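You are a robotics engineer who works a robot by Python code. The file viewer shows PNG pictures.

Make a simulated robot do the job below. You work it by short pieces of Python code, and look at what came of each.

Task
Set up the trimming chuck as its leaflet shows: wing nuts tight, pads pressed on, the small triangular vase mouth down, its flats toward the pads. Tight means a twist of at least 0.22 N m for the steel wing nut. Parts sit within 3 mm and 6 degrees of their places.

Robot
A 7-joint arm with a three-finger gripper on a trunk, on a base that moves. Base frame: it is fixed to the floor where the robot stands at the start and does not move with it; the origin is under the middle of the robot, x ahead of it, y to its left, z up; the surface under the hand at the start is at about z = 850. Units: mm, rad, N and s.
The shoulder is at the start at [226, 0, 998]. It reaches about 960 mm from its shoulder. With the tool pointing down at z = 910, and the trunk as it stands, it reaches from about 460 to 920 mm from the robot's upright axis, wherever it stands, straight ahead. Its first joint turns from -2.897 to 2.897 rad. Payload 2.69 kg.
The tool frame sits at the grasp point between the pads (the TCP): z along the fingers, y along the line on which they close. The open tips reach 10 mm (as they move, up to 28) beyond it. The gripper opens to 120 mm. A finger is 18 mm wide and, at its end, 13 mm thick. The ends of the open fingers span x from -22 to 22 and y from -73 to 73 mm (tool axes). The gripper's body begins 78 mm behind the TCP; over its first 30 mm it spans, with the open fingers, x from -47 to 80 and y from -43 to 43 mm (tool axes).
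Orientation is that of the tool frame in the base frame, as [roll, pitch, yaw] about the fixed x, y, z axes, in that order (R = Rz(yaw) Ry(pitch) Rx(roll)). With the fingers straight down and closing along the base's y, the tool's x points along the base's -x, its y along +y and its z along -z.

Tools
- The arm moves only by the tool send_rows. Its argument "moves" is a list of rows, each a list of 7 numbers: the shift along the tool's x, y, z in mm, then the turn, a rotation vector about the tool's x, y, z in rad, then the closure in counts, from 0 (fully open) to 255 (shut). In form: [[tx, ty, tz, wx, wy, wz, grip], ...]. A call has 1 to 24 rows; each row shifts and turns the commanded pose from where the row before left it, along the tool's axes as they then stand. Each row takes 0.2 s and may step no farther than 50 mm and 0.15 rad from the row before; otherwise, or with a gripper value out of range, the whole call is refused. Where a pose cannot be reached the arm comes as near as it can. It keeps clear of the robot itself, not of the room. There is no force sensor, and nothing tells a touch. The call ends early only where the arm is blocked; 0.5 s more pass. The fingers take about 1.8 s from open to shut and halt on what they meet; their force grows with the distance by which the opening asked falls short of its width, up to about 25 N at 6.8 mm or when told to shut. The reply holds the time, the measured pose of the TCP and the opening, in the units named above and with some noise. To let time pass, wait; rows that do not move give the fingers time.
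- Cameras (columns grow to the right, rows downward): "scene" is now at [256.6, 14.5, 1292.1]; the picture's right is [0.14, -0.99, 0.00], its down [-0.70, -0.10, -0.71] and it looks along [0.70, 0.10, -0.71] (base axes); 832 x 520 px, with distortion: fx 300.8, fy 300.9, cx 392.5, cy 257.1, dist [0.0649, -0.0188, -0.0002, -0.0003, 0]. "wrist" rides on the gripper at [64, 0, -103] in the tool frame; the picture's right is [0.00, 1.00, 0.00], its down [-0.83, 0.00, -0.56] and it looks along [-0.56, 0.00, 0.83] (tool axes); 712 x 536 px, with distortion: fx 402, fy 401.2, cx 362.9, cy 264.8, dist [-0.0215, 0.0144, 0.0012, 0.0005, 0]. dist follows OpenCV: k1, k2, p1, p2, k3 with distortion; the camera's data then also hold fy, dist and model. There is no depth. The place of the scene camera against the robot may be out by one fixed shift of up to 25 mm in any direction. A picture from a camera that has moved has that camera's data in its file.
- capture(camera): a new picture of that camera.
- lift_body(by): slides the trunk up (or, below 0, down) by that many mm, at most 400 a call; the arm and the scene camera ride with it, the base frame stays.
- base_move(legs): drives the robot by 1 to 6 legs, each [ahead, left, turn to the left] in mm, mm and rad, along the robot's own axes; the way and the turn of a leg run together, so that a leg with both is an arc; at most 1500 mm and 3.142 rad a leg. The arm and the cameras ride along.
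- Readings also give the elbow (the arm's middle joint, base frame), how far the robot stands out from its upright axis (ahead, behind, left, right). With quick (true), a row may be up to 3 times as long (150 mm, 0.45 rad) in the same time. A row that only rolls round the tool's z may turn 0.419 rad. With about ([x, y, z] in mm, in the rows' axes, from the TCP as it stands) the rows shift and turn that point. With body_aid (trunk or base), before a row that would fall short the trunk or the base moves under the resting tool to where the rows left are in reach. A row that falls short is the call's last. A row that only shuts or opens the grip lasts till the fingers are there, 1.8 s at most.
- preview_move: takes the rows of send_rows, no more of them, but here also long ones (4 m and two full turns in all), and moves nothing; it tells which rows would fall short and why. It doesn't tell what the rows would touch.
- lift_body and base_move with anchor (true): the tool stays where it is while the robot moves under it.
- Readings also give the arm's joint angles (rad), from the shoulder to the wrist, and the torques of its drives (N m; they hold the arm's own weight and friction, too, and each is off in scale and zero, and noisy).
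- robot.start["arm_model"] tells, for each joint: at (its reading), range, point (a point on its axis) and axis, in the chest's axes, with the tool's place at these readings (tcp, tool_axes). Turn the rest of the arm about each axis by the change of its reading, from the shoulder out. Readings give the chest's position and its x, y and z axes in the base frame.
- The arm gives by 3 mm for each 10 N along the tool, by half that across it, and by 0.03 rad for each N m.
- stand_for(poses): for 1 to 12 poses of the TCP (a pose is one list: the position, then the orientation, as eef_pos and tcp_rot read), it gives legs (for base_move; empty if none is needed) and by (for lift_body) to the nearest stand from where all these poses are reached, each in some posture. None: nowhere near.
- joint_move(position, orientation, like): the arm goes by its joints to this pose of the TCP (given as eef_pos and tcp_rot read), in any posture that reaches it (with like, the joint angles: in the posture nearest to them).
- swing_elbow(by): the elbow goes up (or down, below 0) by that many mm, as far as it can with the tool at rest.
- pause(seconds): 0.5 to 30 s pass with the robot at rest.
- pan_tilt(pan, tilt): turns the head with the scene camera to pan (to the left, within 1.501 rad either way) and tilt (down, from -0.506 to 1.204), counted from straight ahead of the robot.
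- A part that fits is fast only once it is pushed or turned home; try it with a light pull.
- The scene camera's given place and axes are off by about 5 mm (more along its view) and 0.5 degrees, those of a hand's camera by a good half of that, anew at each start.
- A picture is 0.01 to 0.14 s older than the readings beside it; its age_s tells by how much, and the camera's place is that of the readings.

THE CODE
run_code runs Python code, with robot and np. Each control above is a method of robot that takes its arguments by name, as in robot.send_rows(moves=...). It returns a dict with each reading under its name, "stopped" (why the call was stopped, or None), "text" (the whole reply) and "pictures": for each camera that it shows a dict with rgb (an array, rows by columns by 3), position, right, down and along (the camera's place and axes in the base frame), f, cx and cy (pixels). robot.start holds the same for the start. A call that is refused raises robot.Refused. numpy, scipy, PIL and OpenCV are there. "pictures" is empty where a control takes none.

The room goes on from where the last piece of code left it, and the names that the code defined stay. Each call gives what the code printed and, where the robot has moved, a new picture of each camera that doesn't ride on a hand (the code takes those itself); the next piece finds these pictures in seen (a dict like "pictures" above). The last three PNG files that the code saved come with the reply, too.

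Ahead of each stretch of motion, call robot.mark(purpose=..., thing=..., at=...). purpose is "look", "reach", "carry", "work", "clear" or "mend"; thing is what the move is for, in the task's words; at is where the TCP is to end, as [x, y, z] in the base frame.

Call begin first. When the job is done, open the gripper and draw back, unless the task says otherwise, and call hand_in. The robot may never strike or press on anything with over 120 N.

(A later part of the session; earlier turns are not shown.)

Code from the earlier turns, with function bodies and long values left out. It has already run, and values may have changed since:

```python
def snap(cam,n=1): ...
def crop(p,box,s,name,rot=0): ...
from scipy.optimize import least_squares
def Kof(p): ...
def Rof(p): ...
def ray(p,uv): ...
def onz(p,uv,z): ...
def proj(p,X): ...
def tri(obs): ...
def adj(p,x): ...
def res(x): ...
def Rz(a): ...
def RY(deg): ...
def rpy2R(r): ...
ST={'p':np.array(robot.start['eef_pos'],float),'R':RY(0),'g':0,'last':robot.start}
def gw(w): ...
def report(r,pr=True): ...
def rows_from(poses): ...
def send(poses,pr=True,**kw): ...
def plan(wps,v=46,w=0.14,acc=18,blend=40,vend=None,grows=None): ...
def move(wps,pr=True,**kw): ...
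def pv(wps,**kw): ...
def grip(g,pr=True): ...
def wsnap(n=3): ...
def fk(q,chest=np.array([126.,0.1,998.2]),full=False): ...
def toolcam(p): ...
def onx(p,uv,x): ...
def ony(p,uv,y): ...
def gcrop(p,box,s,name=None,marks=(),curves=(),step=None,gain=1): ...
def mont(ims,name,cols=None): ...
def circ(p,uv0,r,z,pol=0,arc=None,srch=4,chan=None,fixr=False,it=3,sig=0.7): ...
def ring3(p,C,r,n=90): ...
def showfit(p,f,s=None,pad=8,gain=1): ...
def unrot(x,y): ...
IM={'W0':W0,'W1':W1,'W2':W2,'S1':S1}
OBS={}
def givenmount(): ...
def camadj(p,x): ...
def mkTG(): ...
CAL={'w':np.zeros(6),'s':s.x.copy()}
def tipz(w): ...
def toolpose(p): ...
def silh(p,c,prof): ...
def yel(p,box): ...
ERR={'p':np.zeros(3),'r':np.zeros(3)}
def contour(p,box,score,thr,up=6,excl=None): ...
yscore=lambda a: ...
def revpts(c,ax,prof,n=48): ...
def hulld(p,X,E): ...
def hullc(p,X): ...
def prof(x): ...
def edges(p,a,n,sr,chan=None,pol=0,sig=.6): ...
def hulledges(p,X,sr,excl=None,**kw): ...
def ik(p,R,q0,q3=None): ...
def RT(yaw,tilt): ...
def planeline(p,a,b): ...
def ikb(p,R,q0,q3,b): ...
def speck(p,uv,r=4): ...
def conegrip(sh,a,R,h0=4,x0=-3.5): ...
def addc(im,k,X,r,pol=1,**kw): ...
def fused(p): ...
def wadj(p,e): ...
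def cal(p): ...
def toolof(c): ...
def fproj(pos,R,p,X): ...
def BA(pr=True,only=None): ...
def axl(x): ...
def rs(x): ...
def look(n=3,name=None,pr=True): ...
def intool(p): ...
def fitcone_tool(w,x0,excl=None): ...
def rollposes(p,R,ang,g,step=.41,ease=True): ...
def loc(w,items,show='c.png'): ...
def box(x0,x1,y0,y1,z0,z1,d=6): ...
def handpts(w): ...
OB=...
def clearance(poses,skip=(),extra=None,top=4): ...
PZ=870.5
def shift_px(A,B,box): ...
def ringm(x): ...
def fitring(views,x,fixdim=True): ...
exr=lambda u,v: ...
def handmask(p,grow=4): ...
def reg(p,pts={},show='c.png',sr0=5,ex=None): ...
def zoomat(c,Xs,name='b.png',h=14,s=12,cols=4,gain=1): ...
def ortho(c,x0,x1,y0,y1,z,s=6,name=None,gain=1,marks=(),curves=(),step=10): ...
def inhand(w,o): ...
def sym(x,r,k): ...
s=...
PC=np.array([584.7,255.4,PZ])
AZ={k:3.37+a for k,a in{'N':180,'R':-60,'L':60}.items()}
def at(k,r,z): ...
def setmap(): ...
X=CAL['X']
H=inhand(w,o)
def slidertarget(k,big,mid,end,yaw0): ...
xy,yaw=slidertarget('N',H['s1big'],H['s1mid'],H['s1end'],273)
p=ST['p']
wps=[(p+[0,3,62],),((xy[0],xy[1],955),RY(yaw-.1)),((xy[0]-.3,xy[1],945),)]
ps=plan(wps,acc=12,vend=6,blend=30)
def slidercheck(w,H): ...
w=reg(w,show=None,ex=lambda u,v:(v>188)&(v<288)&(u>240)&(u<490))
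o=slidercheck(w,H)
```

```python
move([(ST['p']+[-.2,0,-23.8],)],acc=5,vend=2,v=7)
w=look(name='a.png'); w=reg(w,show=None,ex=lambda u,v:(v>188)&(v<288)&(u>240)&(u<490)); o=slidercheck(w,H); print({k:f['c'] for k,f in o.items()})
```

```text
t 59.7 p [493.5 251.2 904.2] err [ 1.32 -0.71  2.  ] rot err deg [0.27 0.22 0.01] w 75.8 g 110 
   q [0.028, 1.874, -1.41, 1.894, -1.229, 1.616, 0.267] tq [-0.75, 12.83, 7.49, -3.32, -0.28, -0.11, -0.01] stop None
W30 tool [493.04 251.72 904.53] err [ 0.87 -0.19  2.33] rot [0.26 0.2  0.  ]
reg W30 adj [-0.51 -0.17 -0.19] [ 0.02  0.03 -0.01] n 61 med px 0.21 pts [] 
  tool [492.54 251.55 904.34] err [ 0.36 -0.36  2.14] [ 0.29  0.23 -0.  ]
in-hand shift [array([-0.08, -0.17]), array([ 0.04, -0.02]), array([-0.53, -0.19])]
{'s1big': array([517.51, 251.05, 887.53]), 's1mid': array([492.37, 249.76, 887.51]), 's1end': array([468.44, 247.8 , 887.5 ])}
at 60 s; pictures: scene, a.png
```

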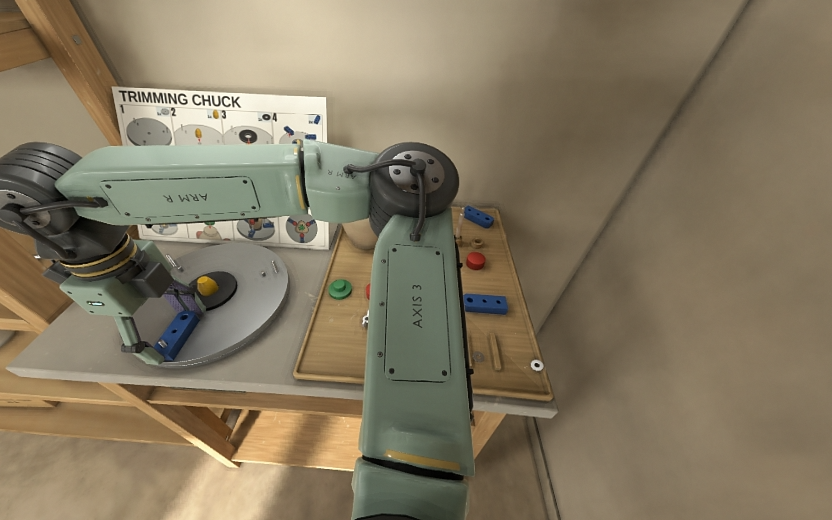

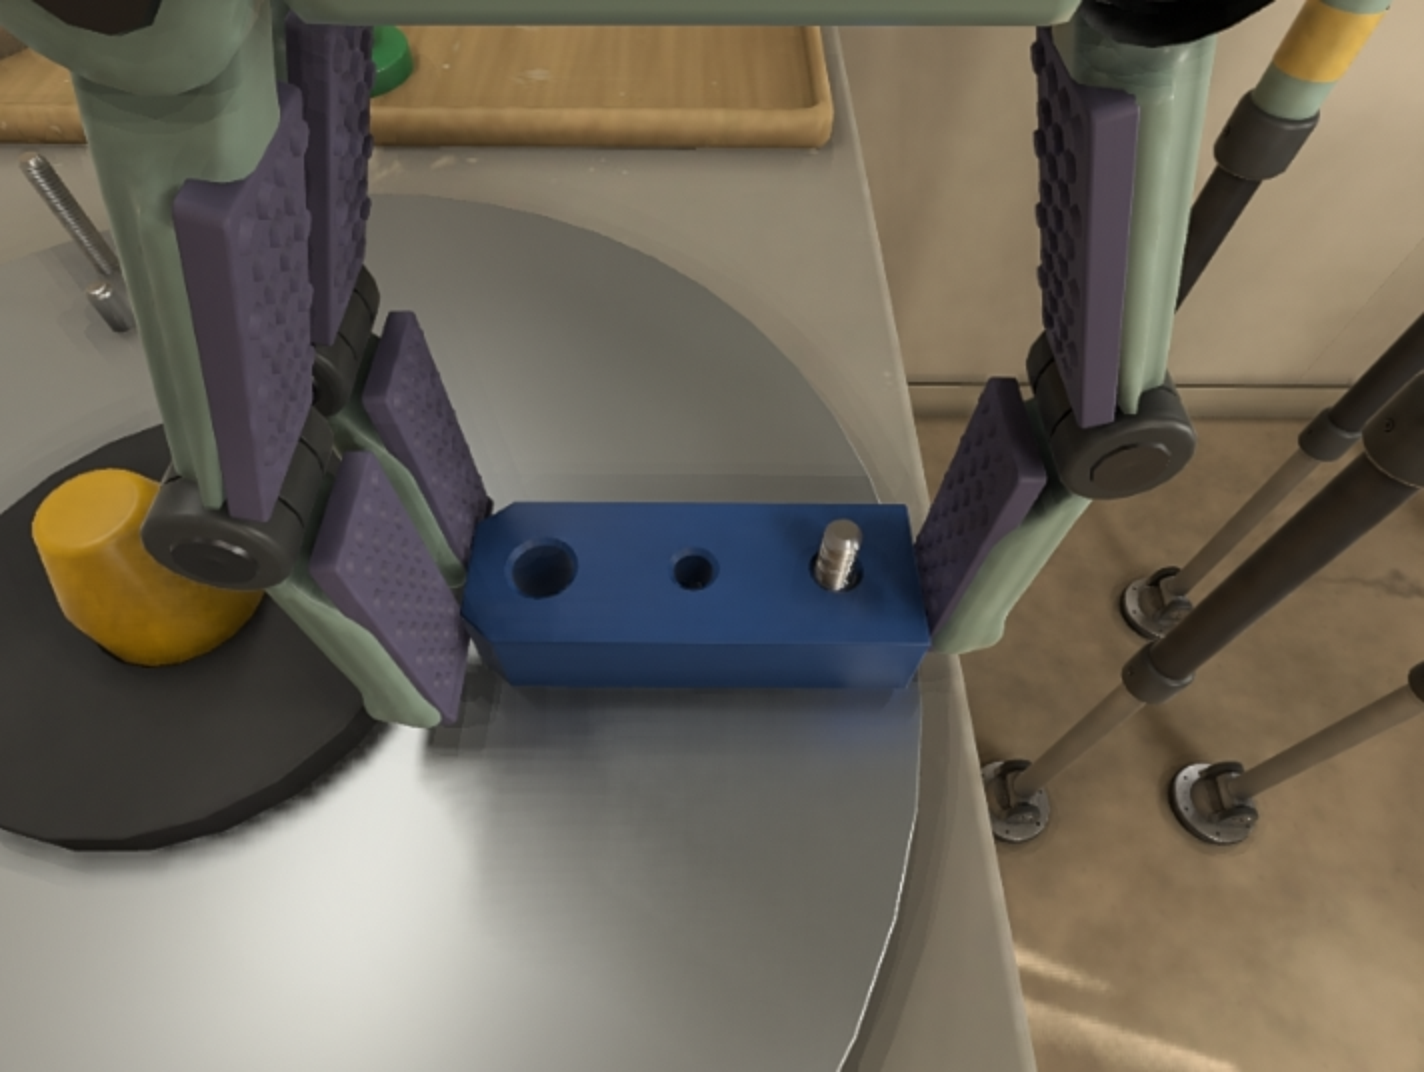

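```python
def addslider(k):
    for j,r in enumerate((66.7,80,92,104,116)): q=at(k,r,0); OB['sl%s%d'%(k,j)]=(q[0],q[1],15,888.5)
addslider('N')
robot.mark(purpose='clear',thing='blue slider 1',at=[493,252,945])
p=ST['p']+[0,0,1]
send([(p,ST['R'],gw(86))],pr=False)
robot.mark(purpose='reach',thing='blue slider 2',at=[630,-237,890])
wps=[(p+[0,0,48],None,gw(86)),((628,-232,960),RY(273.3),gw(42)),((629.2,-237.4,924),None,None)]
ps=plan(wps,acc=14,blend=30); clearance(ps,skip=('tray',)); send(ps)
w=look(name='a.png'); print(ST['last']['elbow'])
X=CAL['X']; o=loc(w,[(k,X[k],r,1,{}) for k,r in(('s2big',5.2),('s2mid',3.3),('s2end',3.4))],show=None)
```

```text
clear: [('slN0', 6.5), ('slN4', 7.7), ('slN1', 16.7), ('studN', 16.7)]
t 64.1 p [ 629.6 -237.6  924.3] err [ 0.4 -0.2  0.3] rot err deg [-0.12  0.14 -0.02] w 42.0 g 166 
   q [1.339, 1.815, -1.281, 2.028, -1.22, 1.717, -0.878] tq [0.02, 13.26, 9.21, -3.57, -0.13, -0.17, 0.1] stop None
W31 tool [ 629.55 -237.12  923.66] err [ 0.35  0.28 -0.34] rot [-0.09  0.14  0.01]
[348.5, -455.0, 1095.2]
s2big [ 627.98 -211.82  874.08] d [-0.41  0.14  0.  ] r 5.38 0.3
s2mid [ 629.79 -237.07  874.11] d [-0.08  0.33  0.  ] r 3.47 0.1
s2end [ 631.15 -260.95  874.13] d [-0.17  0.37  0.  ] r 3.6 0.1
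at 64 s; pictures: scene, a.png
```

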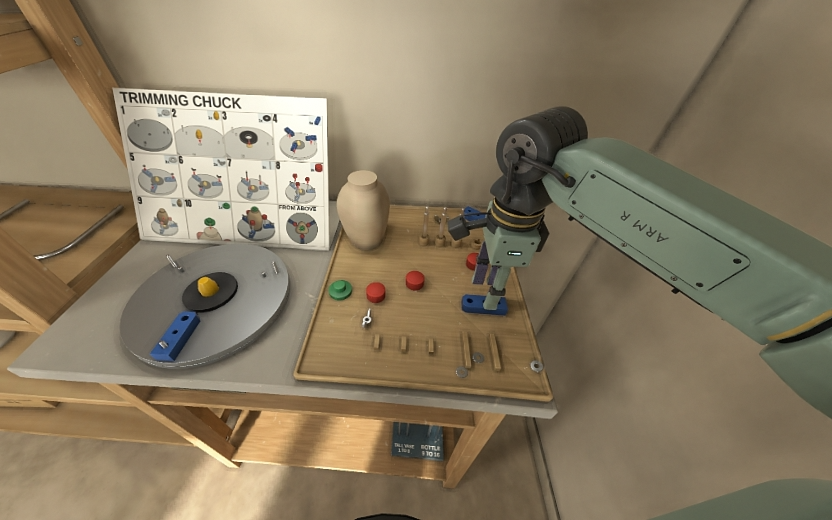

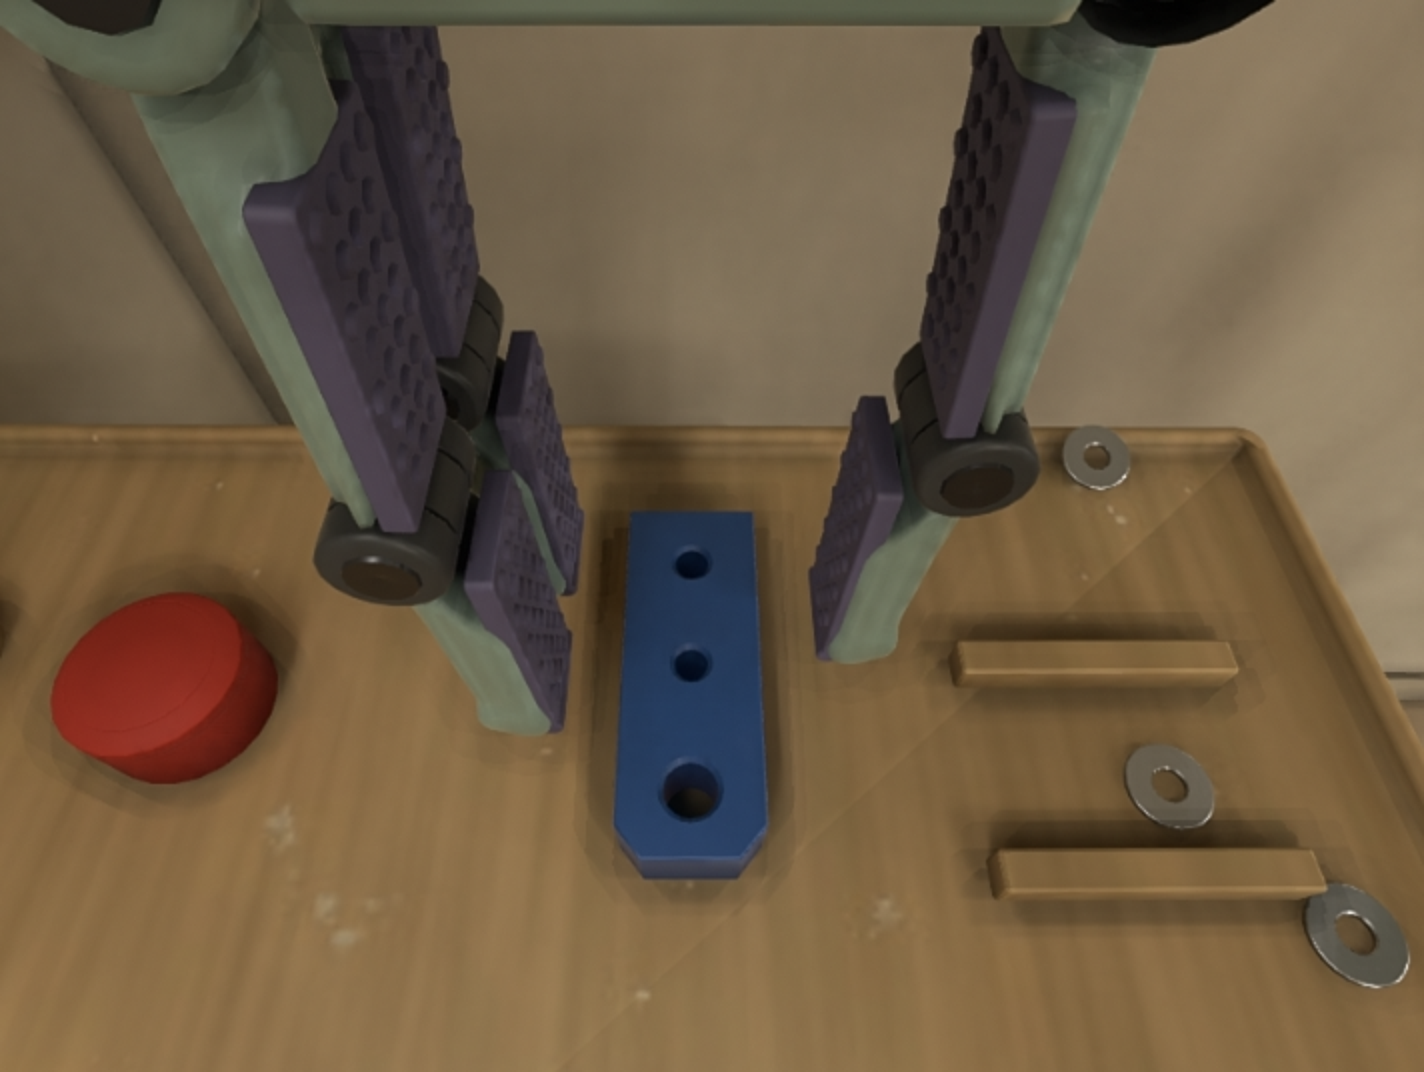

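```python
for k in('s2mid','s2end'): OBS['W31',k]=o[k]['uv']
move([(ST['p']+[.2,0,-33],)],acc=7,vend=4,v=16); grip(gw(20))
w=look(); o=loc(w,[(k,X[k],r,1,{}) for k,r in(('s2big',5.2),('s2mid',3.4),('s2end',3.55))],show=None); H=inhand(w,o); print(H)
for k in('s2a','s2b','s2c'): del OB[k]
xy,yaw=slidertarget('R',H['s2big'],H['s2mid'],H['s2end'],303); print(xy,yaw)
zb=H['s2mid'][2]+16.7
robot.mark(purpose='carry',thing='blue slider 2',at=[xy[0],xy[1],871+zb])
p=ST['p']
wps=[(p+[0,0,55],),((xy[0]-8,xy[1]-40,960),RY(yaw)),((xy[0]-.6,xy[1],957),),((xy[0]-.6,xy[1],911+zb),)]
ps=plan(wps,acc=14,vend=6,blend=30); clearance(ps,extra=box(-38,38,-14,14,16,zb),skip=('tray',)); send(ps)
w=look(name='a.png'); w=reg(w,ex=lambda u,v:(v>110)&(v<320)&(u>310)&(u<420)); o=slidercheck(w,H); print({k:f['c'] for k,f in o.items()},at('R',92.1,0),at('R',116.05,0))
```

```text
t 65.5 p [ 630.5 -236.8  890.3] err [ 1.1  0.6 -0.7] rot err deg [-0.12  0.14 -0.02] w 42.0 g 166 
   q [1.34, 1.775, -1.342, 2.063, -1.281, 1.674, -0.867] tq [0.23, 13.2, 9.65, -2.63, -0.12, -0.13, 0.03] stop None
t 66.7 p [ 630.1 -237.2  891.6] err [0.7 0.2 0.6] rot err deg [-0.12  0.14 -0.02] w 27.9 g 212 
   q [1.34, 1.777, -1.34, 2.061, -1.279, 1.676, -0.867] tq [-0.07, 13.51, 9.38, -2.85, 0.04, -0.16, 0.01] stop None
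W32 tool [ 629.8  -237.82  891.44] err [ 0.4  -0.42  0.44] rot [-0.12  0.14 -0.03]
s2big [ 627.8  -212.66  874.08] d [-0.59 -0.69  0.  ] r 5.42 0.35
s2mid [ 629.52 -238.11  874.11] d [-0.35 -0.72  0.  ] r 3.45 0.18
s2end [ 630.91 -262.07  874.13] d [-0.42 -0.75  0.  ] r 3.58 0.09
{'s2big': array([25.27, -0.52, 17.31]), 's2mid': array([-0.24, -0.25, 17.34]), 's2end': array([-24.24,  -0.23,  17.36])}
[635.47 178.88] 303.0414430652663
clear: [('studR', 11.0), ('ring', 34.5), ('red1', 38.5), ('red2', 38.5)]
t 70.2 p [635.7 180.8 946.2] err [0.83 1.92 1.16] rot err deg [-0.02 -0.19 -0.26] w 27.9 g 212 
   q [0.25, 1.948, -1.431, 1.674, -1.182, 1.662, -0.674] tq [0.36, 15.55, 9.96, -4.06, -0.11, -0.18, 0.1] stop None
W33 tool [635.81 179.87 946.27] err [0.94 1.   1.23] rot [-0.05 -0.16 -0.29]
reg W33 adj [-0.13 -0.3  -0.13] [-0.02  0.01  0.01] n 64 med px 0.24 pts [] 
  tool [635.68 179.57 946.13] err [0.81 0.69 1.1 ] [-0.08 -0.16 -0.28]
in-hand shift [array([0.08, 0.02]), array([-0.01, -0.07]), array([-0.01,  0.02])]
{'s2big': array([621.6 , 200.59, 928.75]), 's2mid': array([635.6 , 179.16, 928.8 ]), 's2end': array([648.67, 159.04, 928.84])} [635.36 178.48   0.  ] [648.53 158.48   0.  ]
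at 70 s; pictures: scene, a.png, c.png
```

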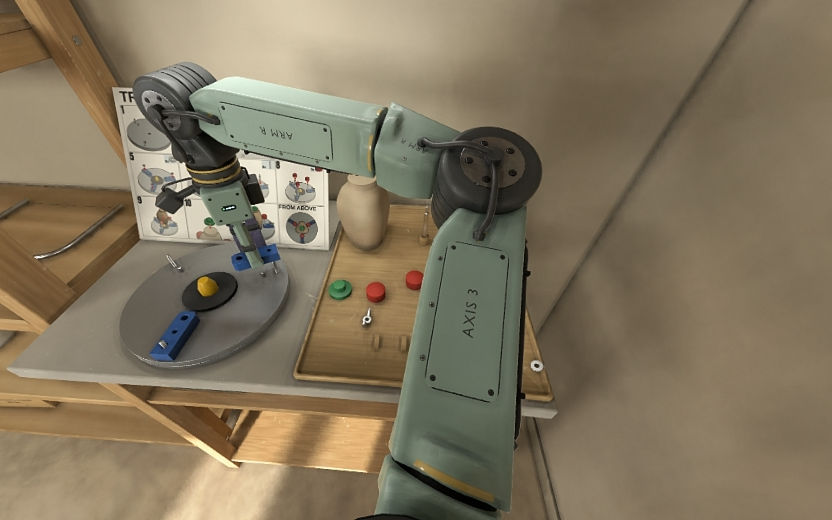

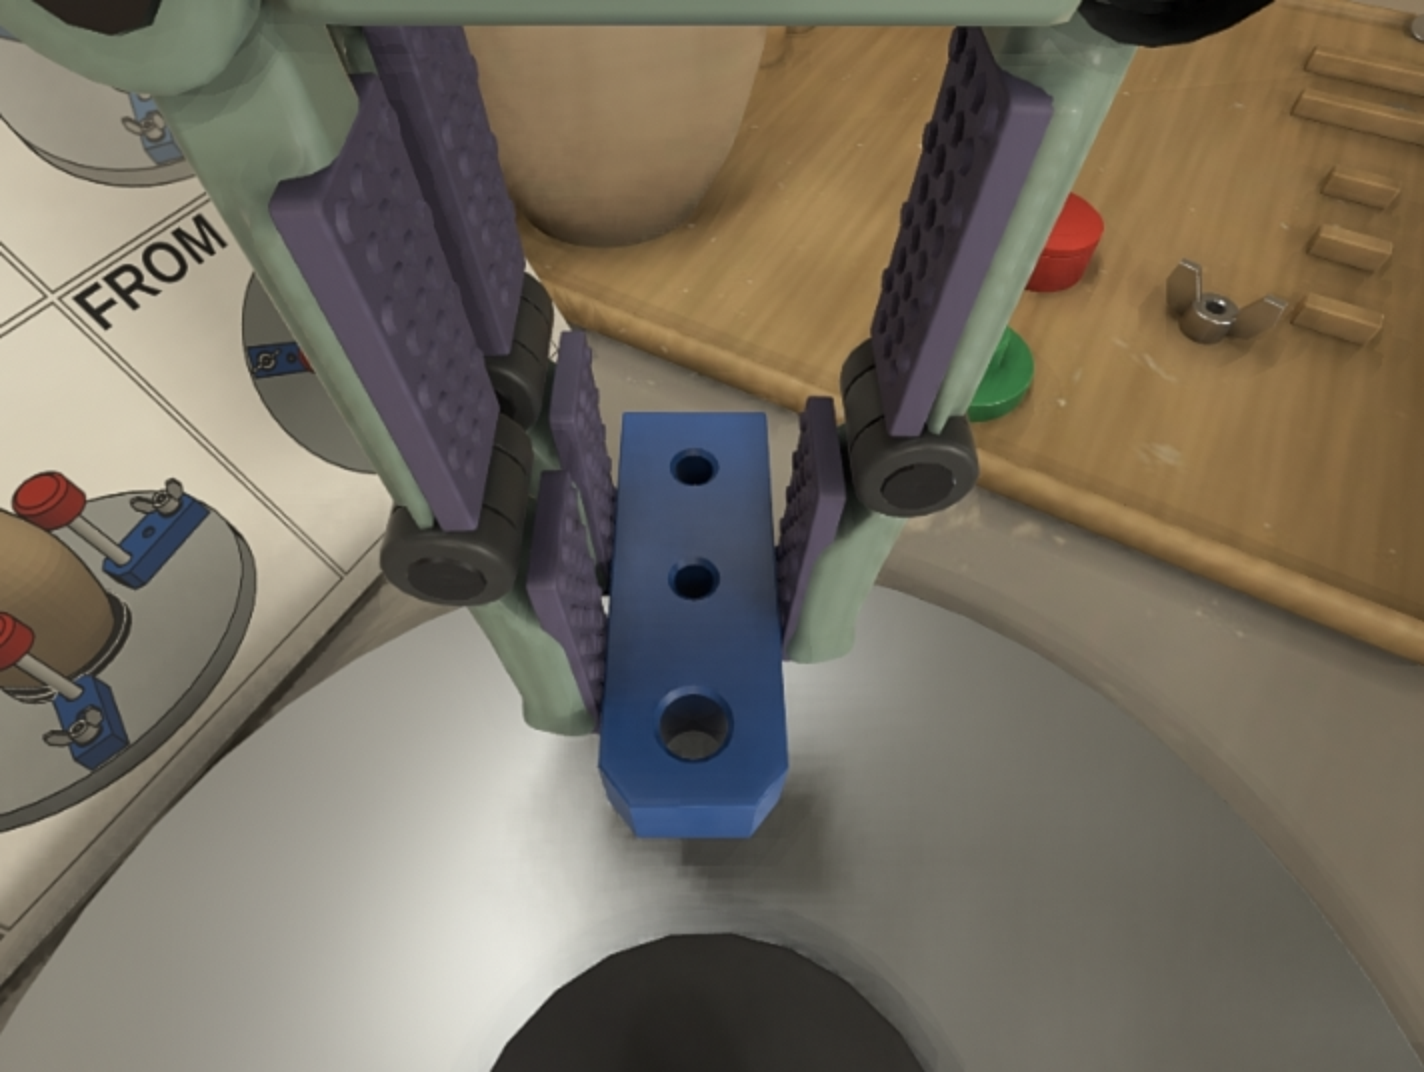

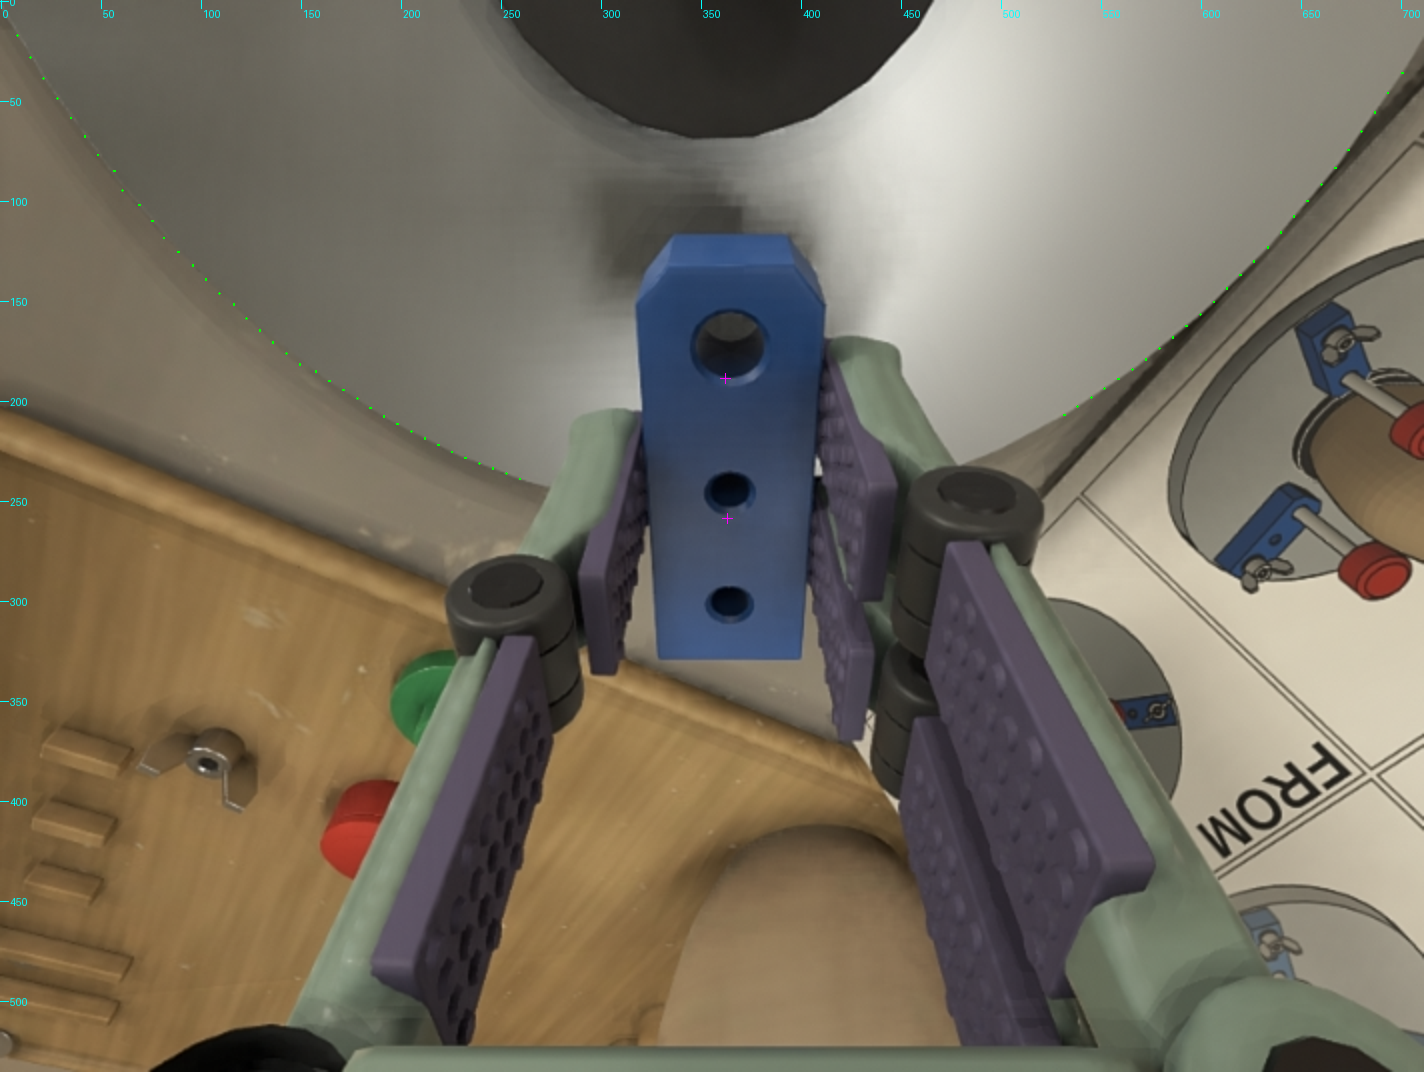

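```python
exS=lambda u,v:(v>110)&(v<335)&(u>310)&(u<420)
move([(ST['p']+[-.2,-.4,-18.5],RY(yaw+.3))],acc=4,vend=2,v=7)
w=look(); w=reg(w,show=None,ex=exS); o=slidercheck(w,H); print({k:f['c'] for k,f in o.items()})
if ERR['p'][2]<2.2:
    tp,_=toolof(w); move([(ST['p']+[0,0,(870.8+zb-1.2)-tp[2]],)],acc=5,vend=2,v=7)
    w=look(name='a.png'); w=reg(w,show=None,ex=exS); o=slidercheck(w,H); print({k:f['c'] for k,f in o.items()})
```

```text
t 71.6 p [635.5 178.9 927.5] err [0.83 0.42 0.96] rot err deg [ 0.05 -0.08 -0.1 ] w 27.9 g 212 
   q [0.255, 1.923, -1.452, 1.702, -1.206, 1.634, -0.672] tq [-0.23, 15.27, 9.88, -4.28, -0.02, -0.03, 0.03] stop None
W34 tool [635.83 178.96 927.78] err [1.15 0.48 1.24] rot [ 0.06 -0.09 -0.15]
reg W34 adj [-0.36 -0.4  -0.4 ] [-0.03  0.01  0.02] n 50 med px 0.46 pts [] 
  tool [635.47 178.56 927.37] err [0.79 0.08 0.84] [ 0.03 -0.07 -0.13]
in-hand shift [array([0.07, 0.01]), array([ 0.  , -0.27]), array([-0.  ,  0.02])]
{'s2big': array([621.19, 199.49, 910.06]), 's2mid': array([635.18, 178.08, 910.04]), 's2end': array([648.59, 158.16, 910.02])}
t 72.8 p [635.8 178.8 905.3] err [1.13 0.32 2.5 ] rot err deg [-0.05 -0.14 -0.21] w 27.9 g 212 
   q [0.257, 1.897, -1.482, 1.728, -1.236, 1.604, -0.66] tq [-0.74, 15.01, 8.56, -3.16, 0.0, 0.02, 0.09] stop None
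W35 tool [635.71 179.09 905.21] err [1.04 0.61 2.42] rot [-0.   -0.15 -0.18]
reg W35 adj [-0.39 -0.4   0.09] [-0.02  0.02  0.02] n 38 med px 0.31 pts [] 
  tool [635.32 178.69 905.31] err [0.65 0.21 2.51] [-0.02 -0.13 -0.16]
in-hand shift [array([-0.13, -0.21]), array([ 0.2 , -0.12]), array([-0.76,  0.03])]
{'s2big': array([621.  , 199.32, 887.96]), 's2mid': array([635.07, 178.44, 887.97]), 's2end': array([648.87, 157.64, 887.98])}
at 73 s; pictures: scene, a.png
```

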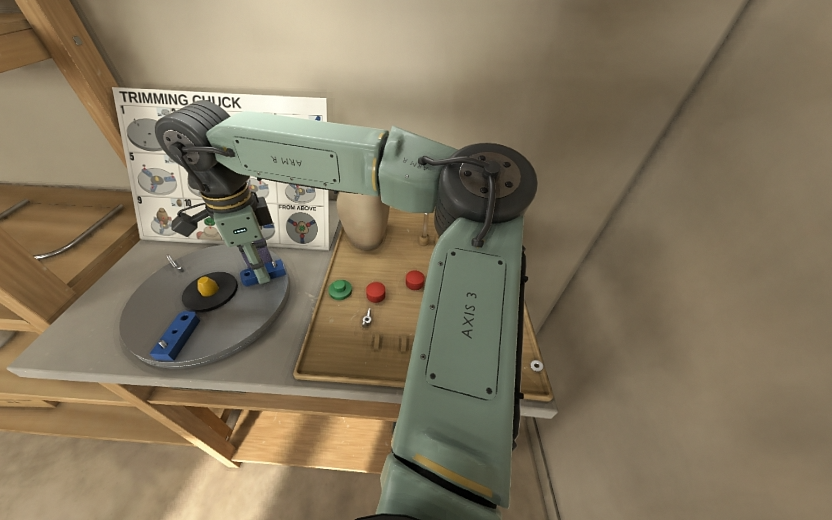

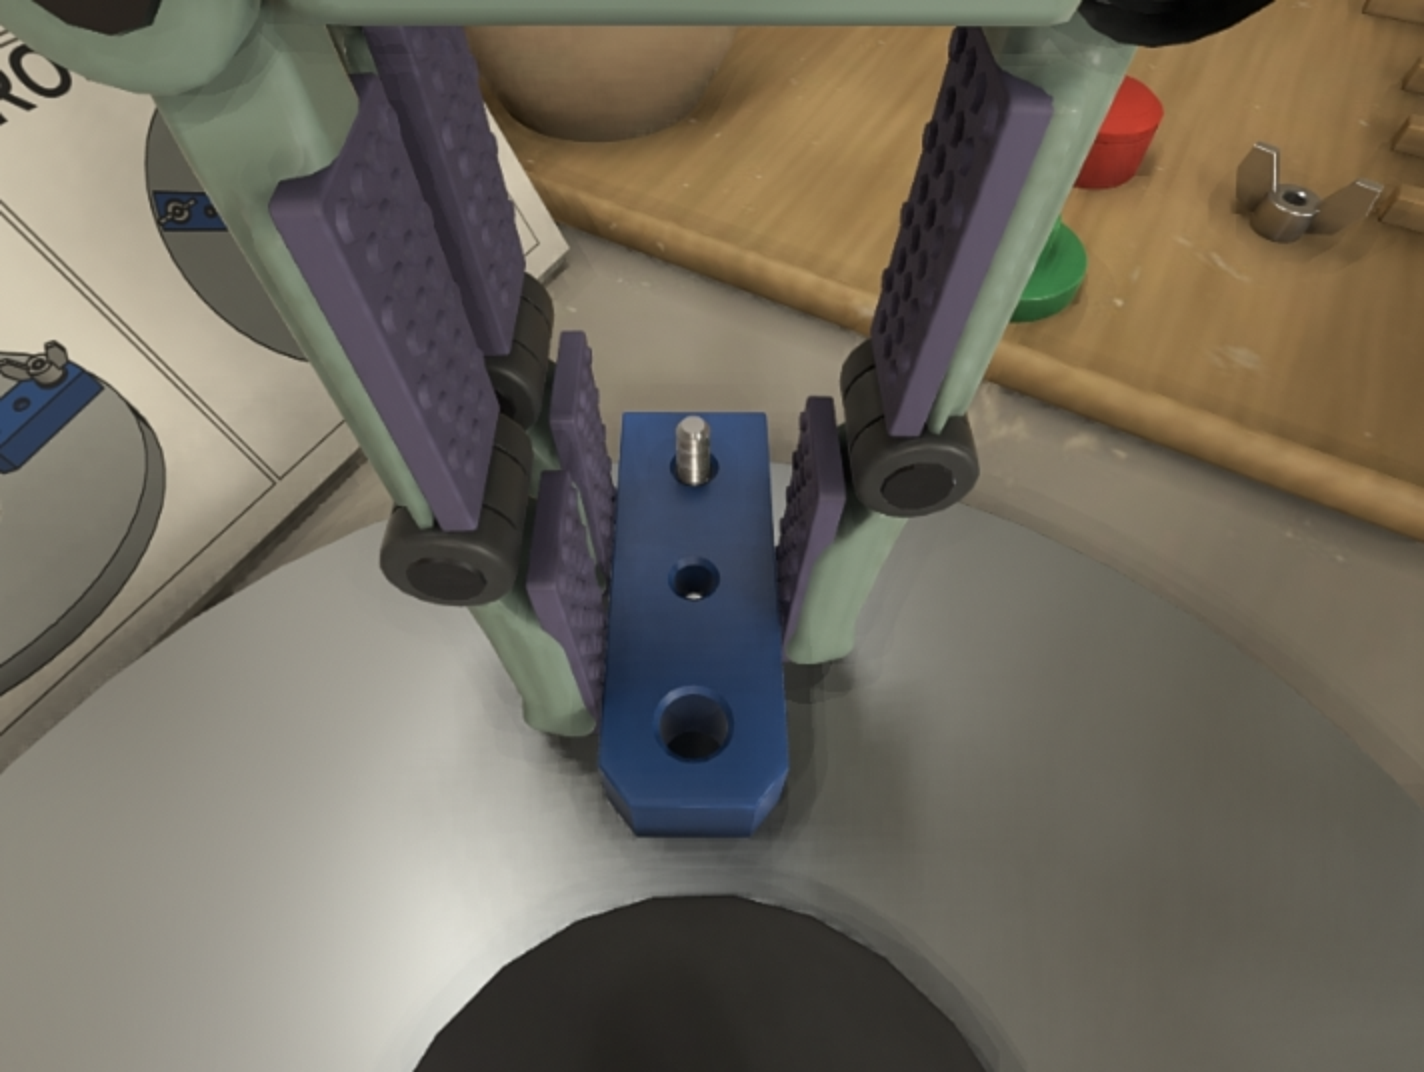

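```python
addslider('R')
robot.mark(purpose='clear',thing='blue slider 2',at=[635,178,950])
p=ST['p']+[0,0,1]
send([(p,ST['R'],gw(40))],pr=False)
robot.mark(purpose='reach',thing='blue slider 3',at=[892,-241,890])
wps=[(p+[0,0,50],None,gw(42)),((640,-60,990),RY(312),gw(60)),((790,-235,1005),RY(321),gw(84)),((890,-241.5,985),RY(323.3),gw(88)),((890.8,-241.5,925),None,None)]
ps=plan(wps,acc=14,blend=50); clearance(ps,skip=('tray',),top=7); pv(wps)
```

```text
clear: [('slR3', 4.8), ('slR2', 4.8), ('slR1', 4.8), ('slR4', 4.9), ('slR0', 5.0), ('studR', 16.6), ('plate', 18.8)]
17 rows; every row is in reach
at 74 s; pictures: scene
```

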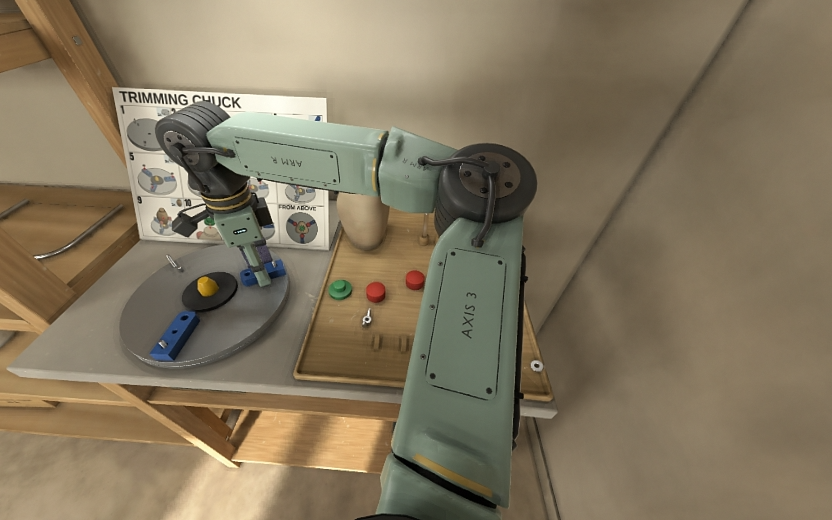

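```python
clearance(ps,skip=['tray','plate','studR']+['slR%d'%i for i in range(5)],top=5)
send(ps)
w=look(name='a.png'); print(ST['last']['elbow'])
X=CAL['X']; o=loc(w,[(k,X[k],r,1,{}) for k,r in(('s3big',5.2),('s3mid',3.4),('s3end',3.5))],show=None)
```

```text
clear: [('wall', 22.7), ('rod2', 24.0), ('rod3', 24.5), ('rod1', 27.9), ('s3a', 28.9)]
t 77.8 p [ 893.1 -242.4  924.9] err [ 2.3 -0.9 -0.1] rot err deg [ 0.12  0.41 -0.17] w 87.5 g 68 
   q [0.6, 1.787, -1.466, 0.826, -1.475, 1.799, -2.251] tq [-0.31, 22.21, 7.44, -0.78, 0.06, -0.1, 0.08] stop None
W36 tool [ 892.47 -242.35  924.65] err [ 1.67 -0.85 -0.35] rot [ 0.11  0.36 -0.18]
[544.1, -295.6, 1078.0]
s3big [ 876.96 -262.21  874.08] d [ 0.11 -0.1   0.  ] r 5.26 0.23
s3mid [ 892.   -241.65  874.13] d [ 0.06 -0.16  0.  ] r 3.55 0.19
s3end [ 906.19 -222.52  874.1 ] d [-0.04 -0.26  0.  ] r 3.68 0.18
at 78 s; pictures: scene, a.png
```

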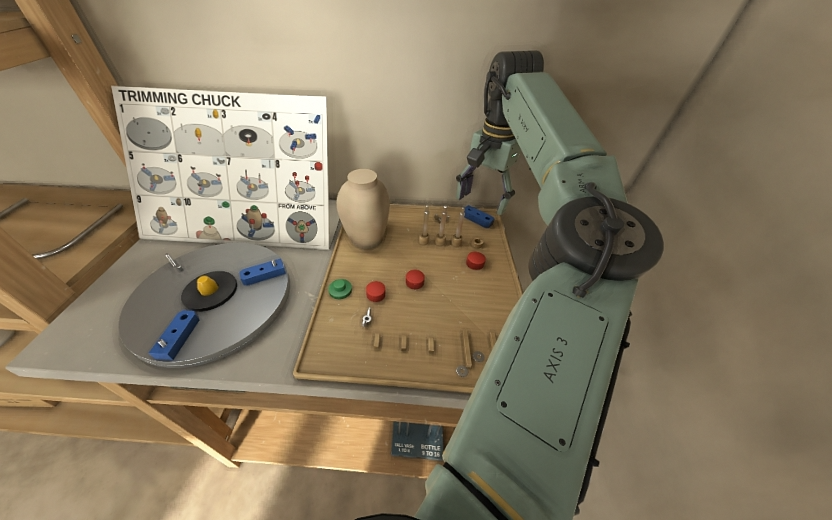

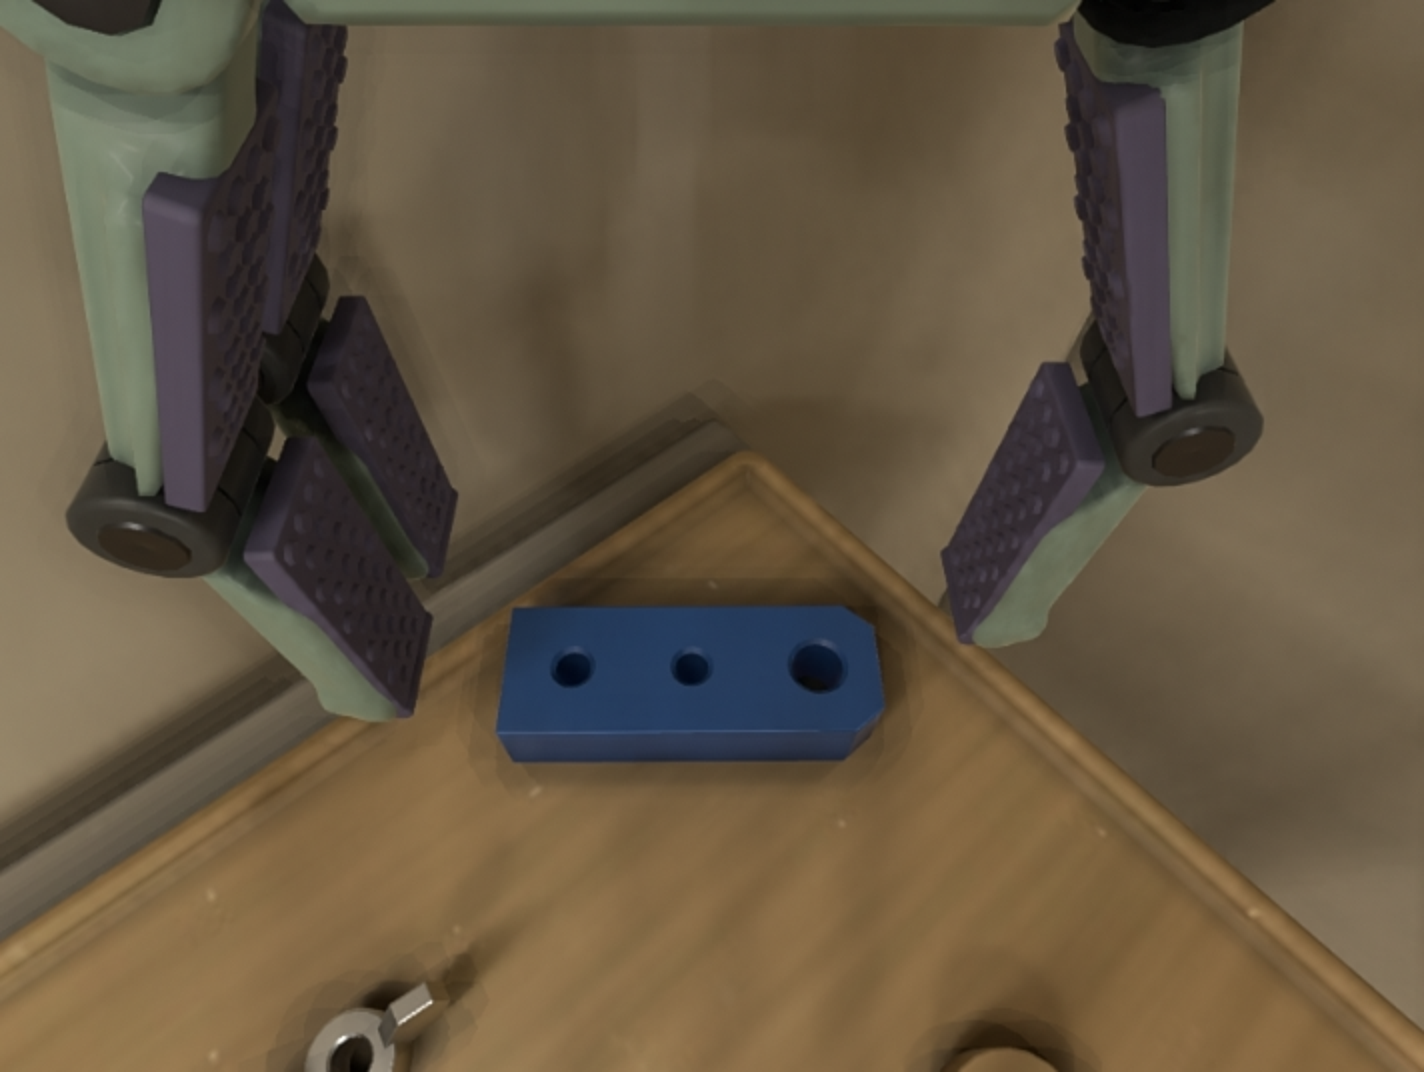

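```python
move([(ST['p']+[-.5,.6,-34],)],acc=7,vend=4,v=16); grip(gw(68))
w=look(); o=loc(w,[(k,X[k],r,1,{}) for k,r in(('s3big',5.2),('s3mid',3.4),('s3end',3.55))],show=None); H=inhand(w,o); print(H)
for k in('s3a','s3b','s3c'): del OB[k]
xy,yaw=slidertarget('L',H['s3big'],H['s3mid'],H['s3end'],333); print(xy,yaw)
zb=H['s3mid'][2]+16.7
robot.mark(purpose='carry',thing='blue slider 3',at=[xy[0],xy[1],871+zb])
p=ST['p']
wps=[(p+[0,0,95],),((780,-230,1015),),((630,-50,1005),RY(328)),((xy[0]-6,xy[1]-25,975),RY(yaw)),((xy[0]-.6,xy[1]-.3,962),),((xy[0]-.6,xy[1]-.3,911+zb),)]
ps=plan(wps,acc=14,vend=6,blend=50); clearance(ps,extra=box(-14,14,-38,38,16,zb),skip=('tray',),top=6); send(ps)
exE=lambda u,v:(v>185)&(v<292)&(u>240)&(u<490)
w=look(name='a.png'); w=reg(w,ex=exE,show=None); o=slidercheck(w,H); print({k:f['c'] for k,f in o.items()},at('L',92.1,0),at('L',116.05,0))
zoomat(w,['pinL',at('L',116,PZ),at('L',92,PZ),'studR'],h=18,s=10)
```

```text
t 79.3 p [ 891.8 -241.2  890.1] err [ 1.5 -0.3 -0.9] rot err deg [ 0.09  0.36 -0.23] w 87.5 g 68 
   q [0.632, 1.74, -1.482, 0.897, -1.489, 1.751, -2.218] tq [-0.03, 22.17, 7.7, -1.13, 0.01, -0.11, 0.07] stop None
t 80.0 p [ 891.8 -241.1  890.1] err [ 1.5 -0.2 -0.9] rot err deg [ 0.09  0.36 -0.23] w 75.9 g 110 
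   q [0.632, 1.742, -1.482, 0.897, -1.489, 1.751, -2.218] tq [-0.3, 22.61, 7.42, -1.45, 0.01, 0.02, 0.03] stop None
W37 tool [ 891.52 -241.55  890.62] err [ 1.22 -0.65 -0.38] rot [ 0.07  0.34 -0.21]
s3big [ 877.01 -262.5   874.08] d [ 0.16 -0.39  0.  ] r 5.23 0.1
s3mid [ 891.99 -242.13  874.13] d [ 0.05 -0.64  0.  ] r 3.46 0.15
s3end [ 906.24 -223.05  874.1 ] d [ 0.02 -0.79  0.  ] r 3.61 0.11
{'s3big': array([ -1.07, -25.42,  16.61]), 's3mid': array([-0.81, -0.14, 16.48]), 's3end': array([-0.75, 23.68, 16.46])}
[625.31 338.3 ] 332.9957622478678
clear: [('studL', 11.0), ('wall', 23.2), ('rod3', 23.9), ('nut2', 24.6), ('rod2', 28.5), ('cone', 34.3)]
t 85.2 p [626.9 339.3 944.1] err [ 2.19  1.3  -0.08] rot err deg [-0.03  0.02 -0.19] w 75.9 g 110 
   q [-0.236, 1.922, -1.564, 1.21, -1.243, 1.702, -1.199] tq [0.22, 19.79, 9.23, -3.71, -0.07, -0.18, 0.1] stop None
W38 tool [626.21 339.07 944.1 ] err [ 1.5   1.07 -0.09] rot [-0.07  0.02 -0.21]
reg W38 adj [-0.53 -0.69  0.28] [-0.11  0.02 -0.01] n 72 med px 0.2 pts [] 
  tool [625.68 338.38 944.38] err [0.97 0.38 0.19] [-0.18  0.04 -0.21]
in-hand shift [array([ 0.  , -0.12]), array([-0.1 , -0.13]), array([-0.11, -0.07])]
{'s3big': array([614.94, 315.13, 927.85]), 's3mid': array([626.36, 337.67, 927.89]), 's3end': array([637.23, 358.93, 927.85])} [625.98 337.73   0.  ] [636.72 359.14   0.  ]
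at 85 s; pictures: scene, a.png, b.png
```

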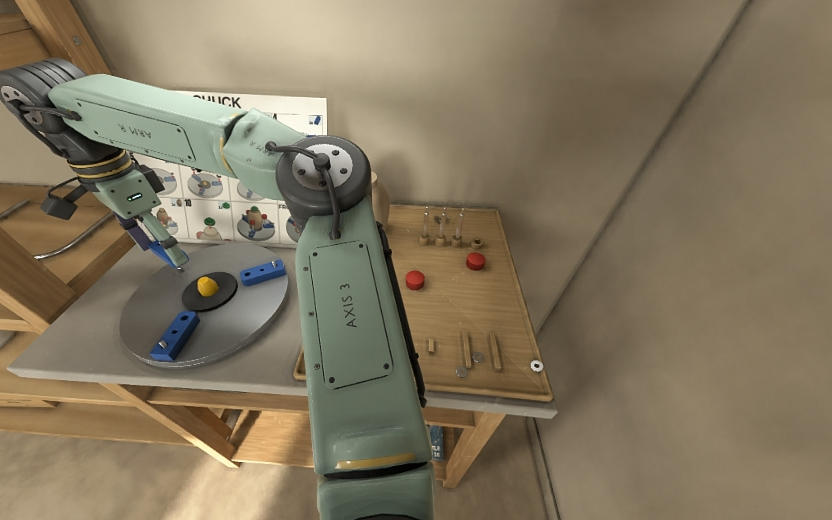

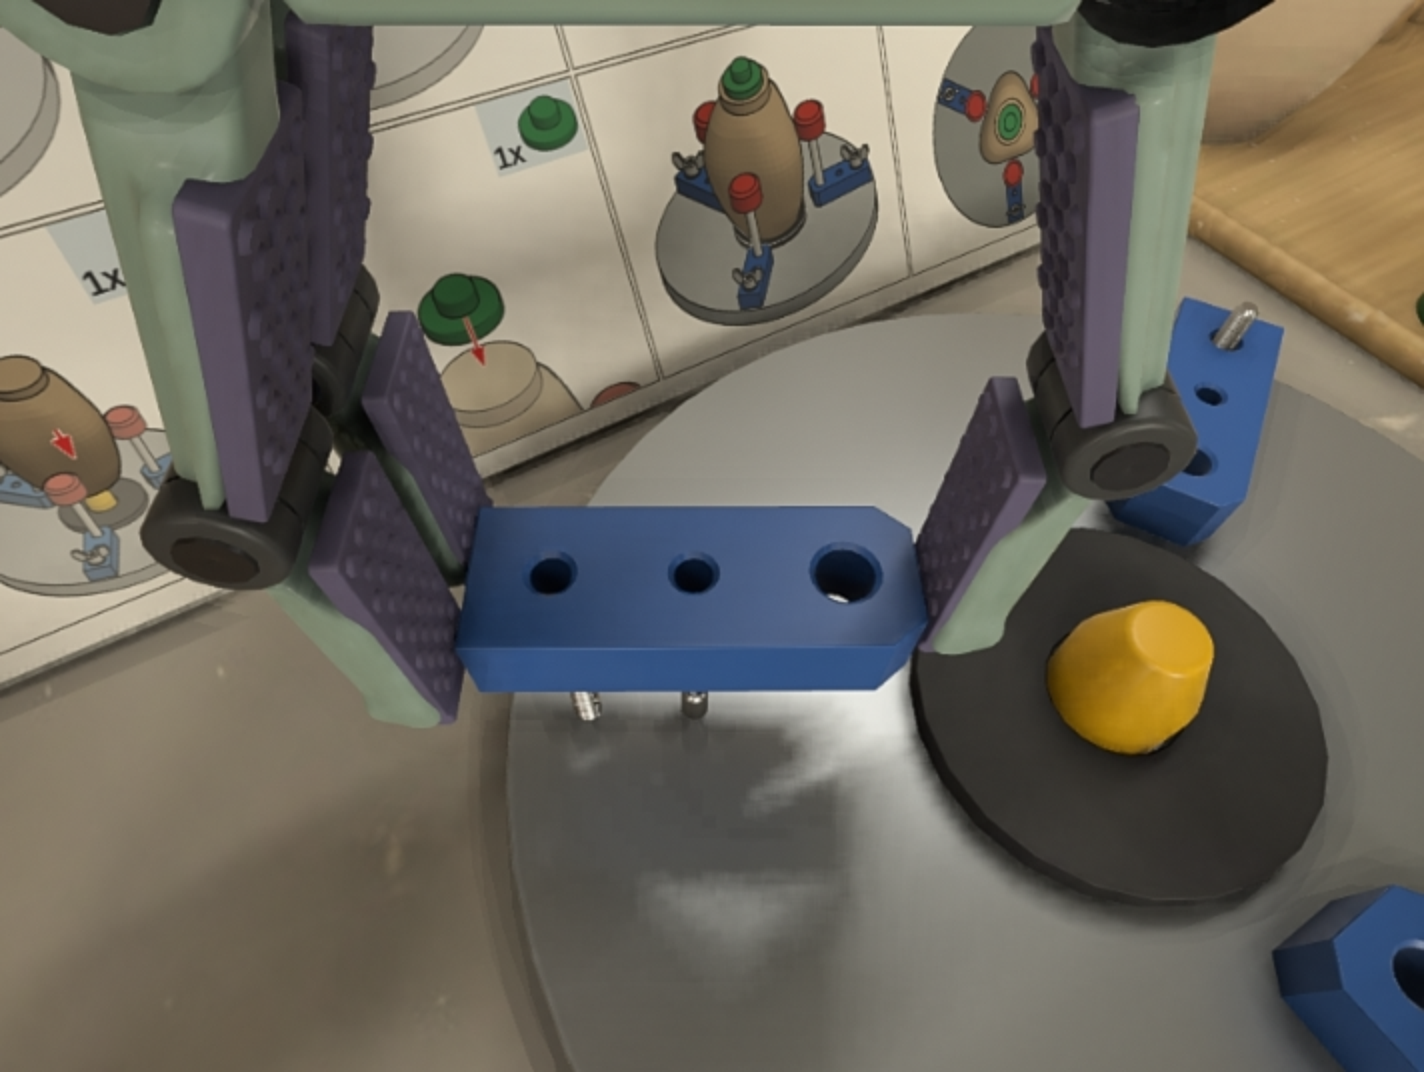

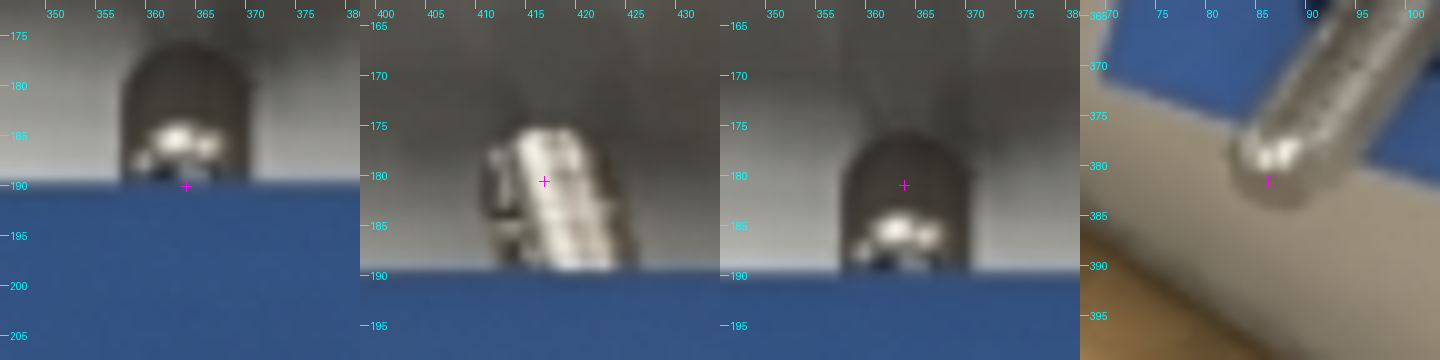

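```python
move([(ST['p']+[-.35,.15,-17.5],RY(yaw+.3))],acc=4,vend=2,v=7)
w=look(); w=reg(w,show=None,ex=exE); o=slidercheck(w,H); print({k:f['c'] for k,f in o.items()})
if ERR['p'][2]<1.8:
    tp,_=toolof(w); move([(ST['p']+[0,0,(870.8+zb-1.2)-tp[2]],)],acc=5,vend=2,v=7)
    w=look(name='a.png'); w=reg(w,show=None,ex=exE); o=slidercheck(w,H); print({k:f['c'] for k,f in o.items()})
```

```text
t 86.6 p [625.8 338.8 929.4] err [1.44 0.65 2.72] rot err deg [-0.08  0.04 -0.03] w 75.9 g 110 
   q [-0.225, 1.901, -1.573, 1.241, -1.257, 1.676, -1.194] tq [0.07, 19.76, 9.07, -3.68, -0.04, 0.01, 0.01] stop None
W39 tool [625.16 338.16 929.06] err [0.8  0.01 2.38] rot [-0.12  0.03 -0.  ]
reg W39 adj [-0.43 -0.49 -1.15] [ 0.01  0.02 -0.01] n 68 med px 0.16 pts [] 
  tool [624.72 337.67 927.92] err [ 0.37 -0.48  1.23] [-0.11  0.04 -0.01]
in-hand shift [array([ 0.05, -0.06]), array([-0.06, -0.19]), array([-0.1 , -0.14])]
{'s3big': array([614.18, 314.43, 911.37]), 's3mid': array([625.34, 336.96, 911.44]), 's3end': array([636.05, 358.28, 911.41])}
t 88.1 p [627.1 338.5 905.5] err [2.74 0.35 3.95] rot err deg [-0.08  0.04 -0.03] w 75.9 g 110 
   q [-0.216, 1.871, -1.592, 1.269, -1.276, 1.641, -1.182] tq [0.3, 18.51, 8.28, -2.73, -0.08, 0.03, 0.1] stop None
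W40 tool [625.91 337.87 905.31] err [ 1.55 -0.29  3.76] rot [-0.05  0.05 -0.03]
reg W40 adj [-1.01  0.09 -0.8 ] [ 0.01  0.02 -0.02] n 60 med px 0.12 pts [] 
  tool [624.9  337.96 904.51] err [ 0.54 -0.2   2.95] [-0.04  0.07 -0.04]
in-hand shift [array([ 0.02, -0.09]), array([ 0.11, -0.14]), array([-0.78,  0.29])]
{'s3big': array([614.34, 314.69, 887.93]), 's3mid': array([625.38, 337.39, 888.02]), 's3end': array([637.03, 358.66, 888.02])}
at 88 s; pictures: scene, a.png
```

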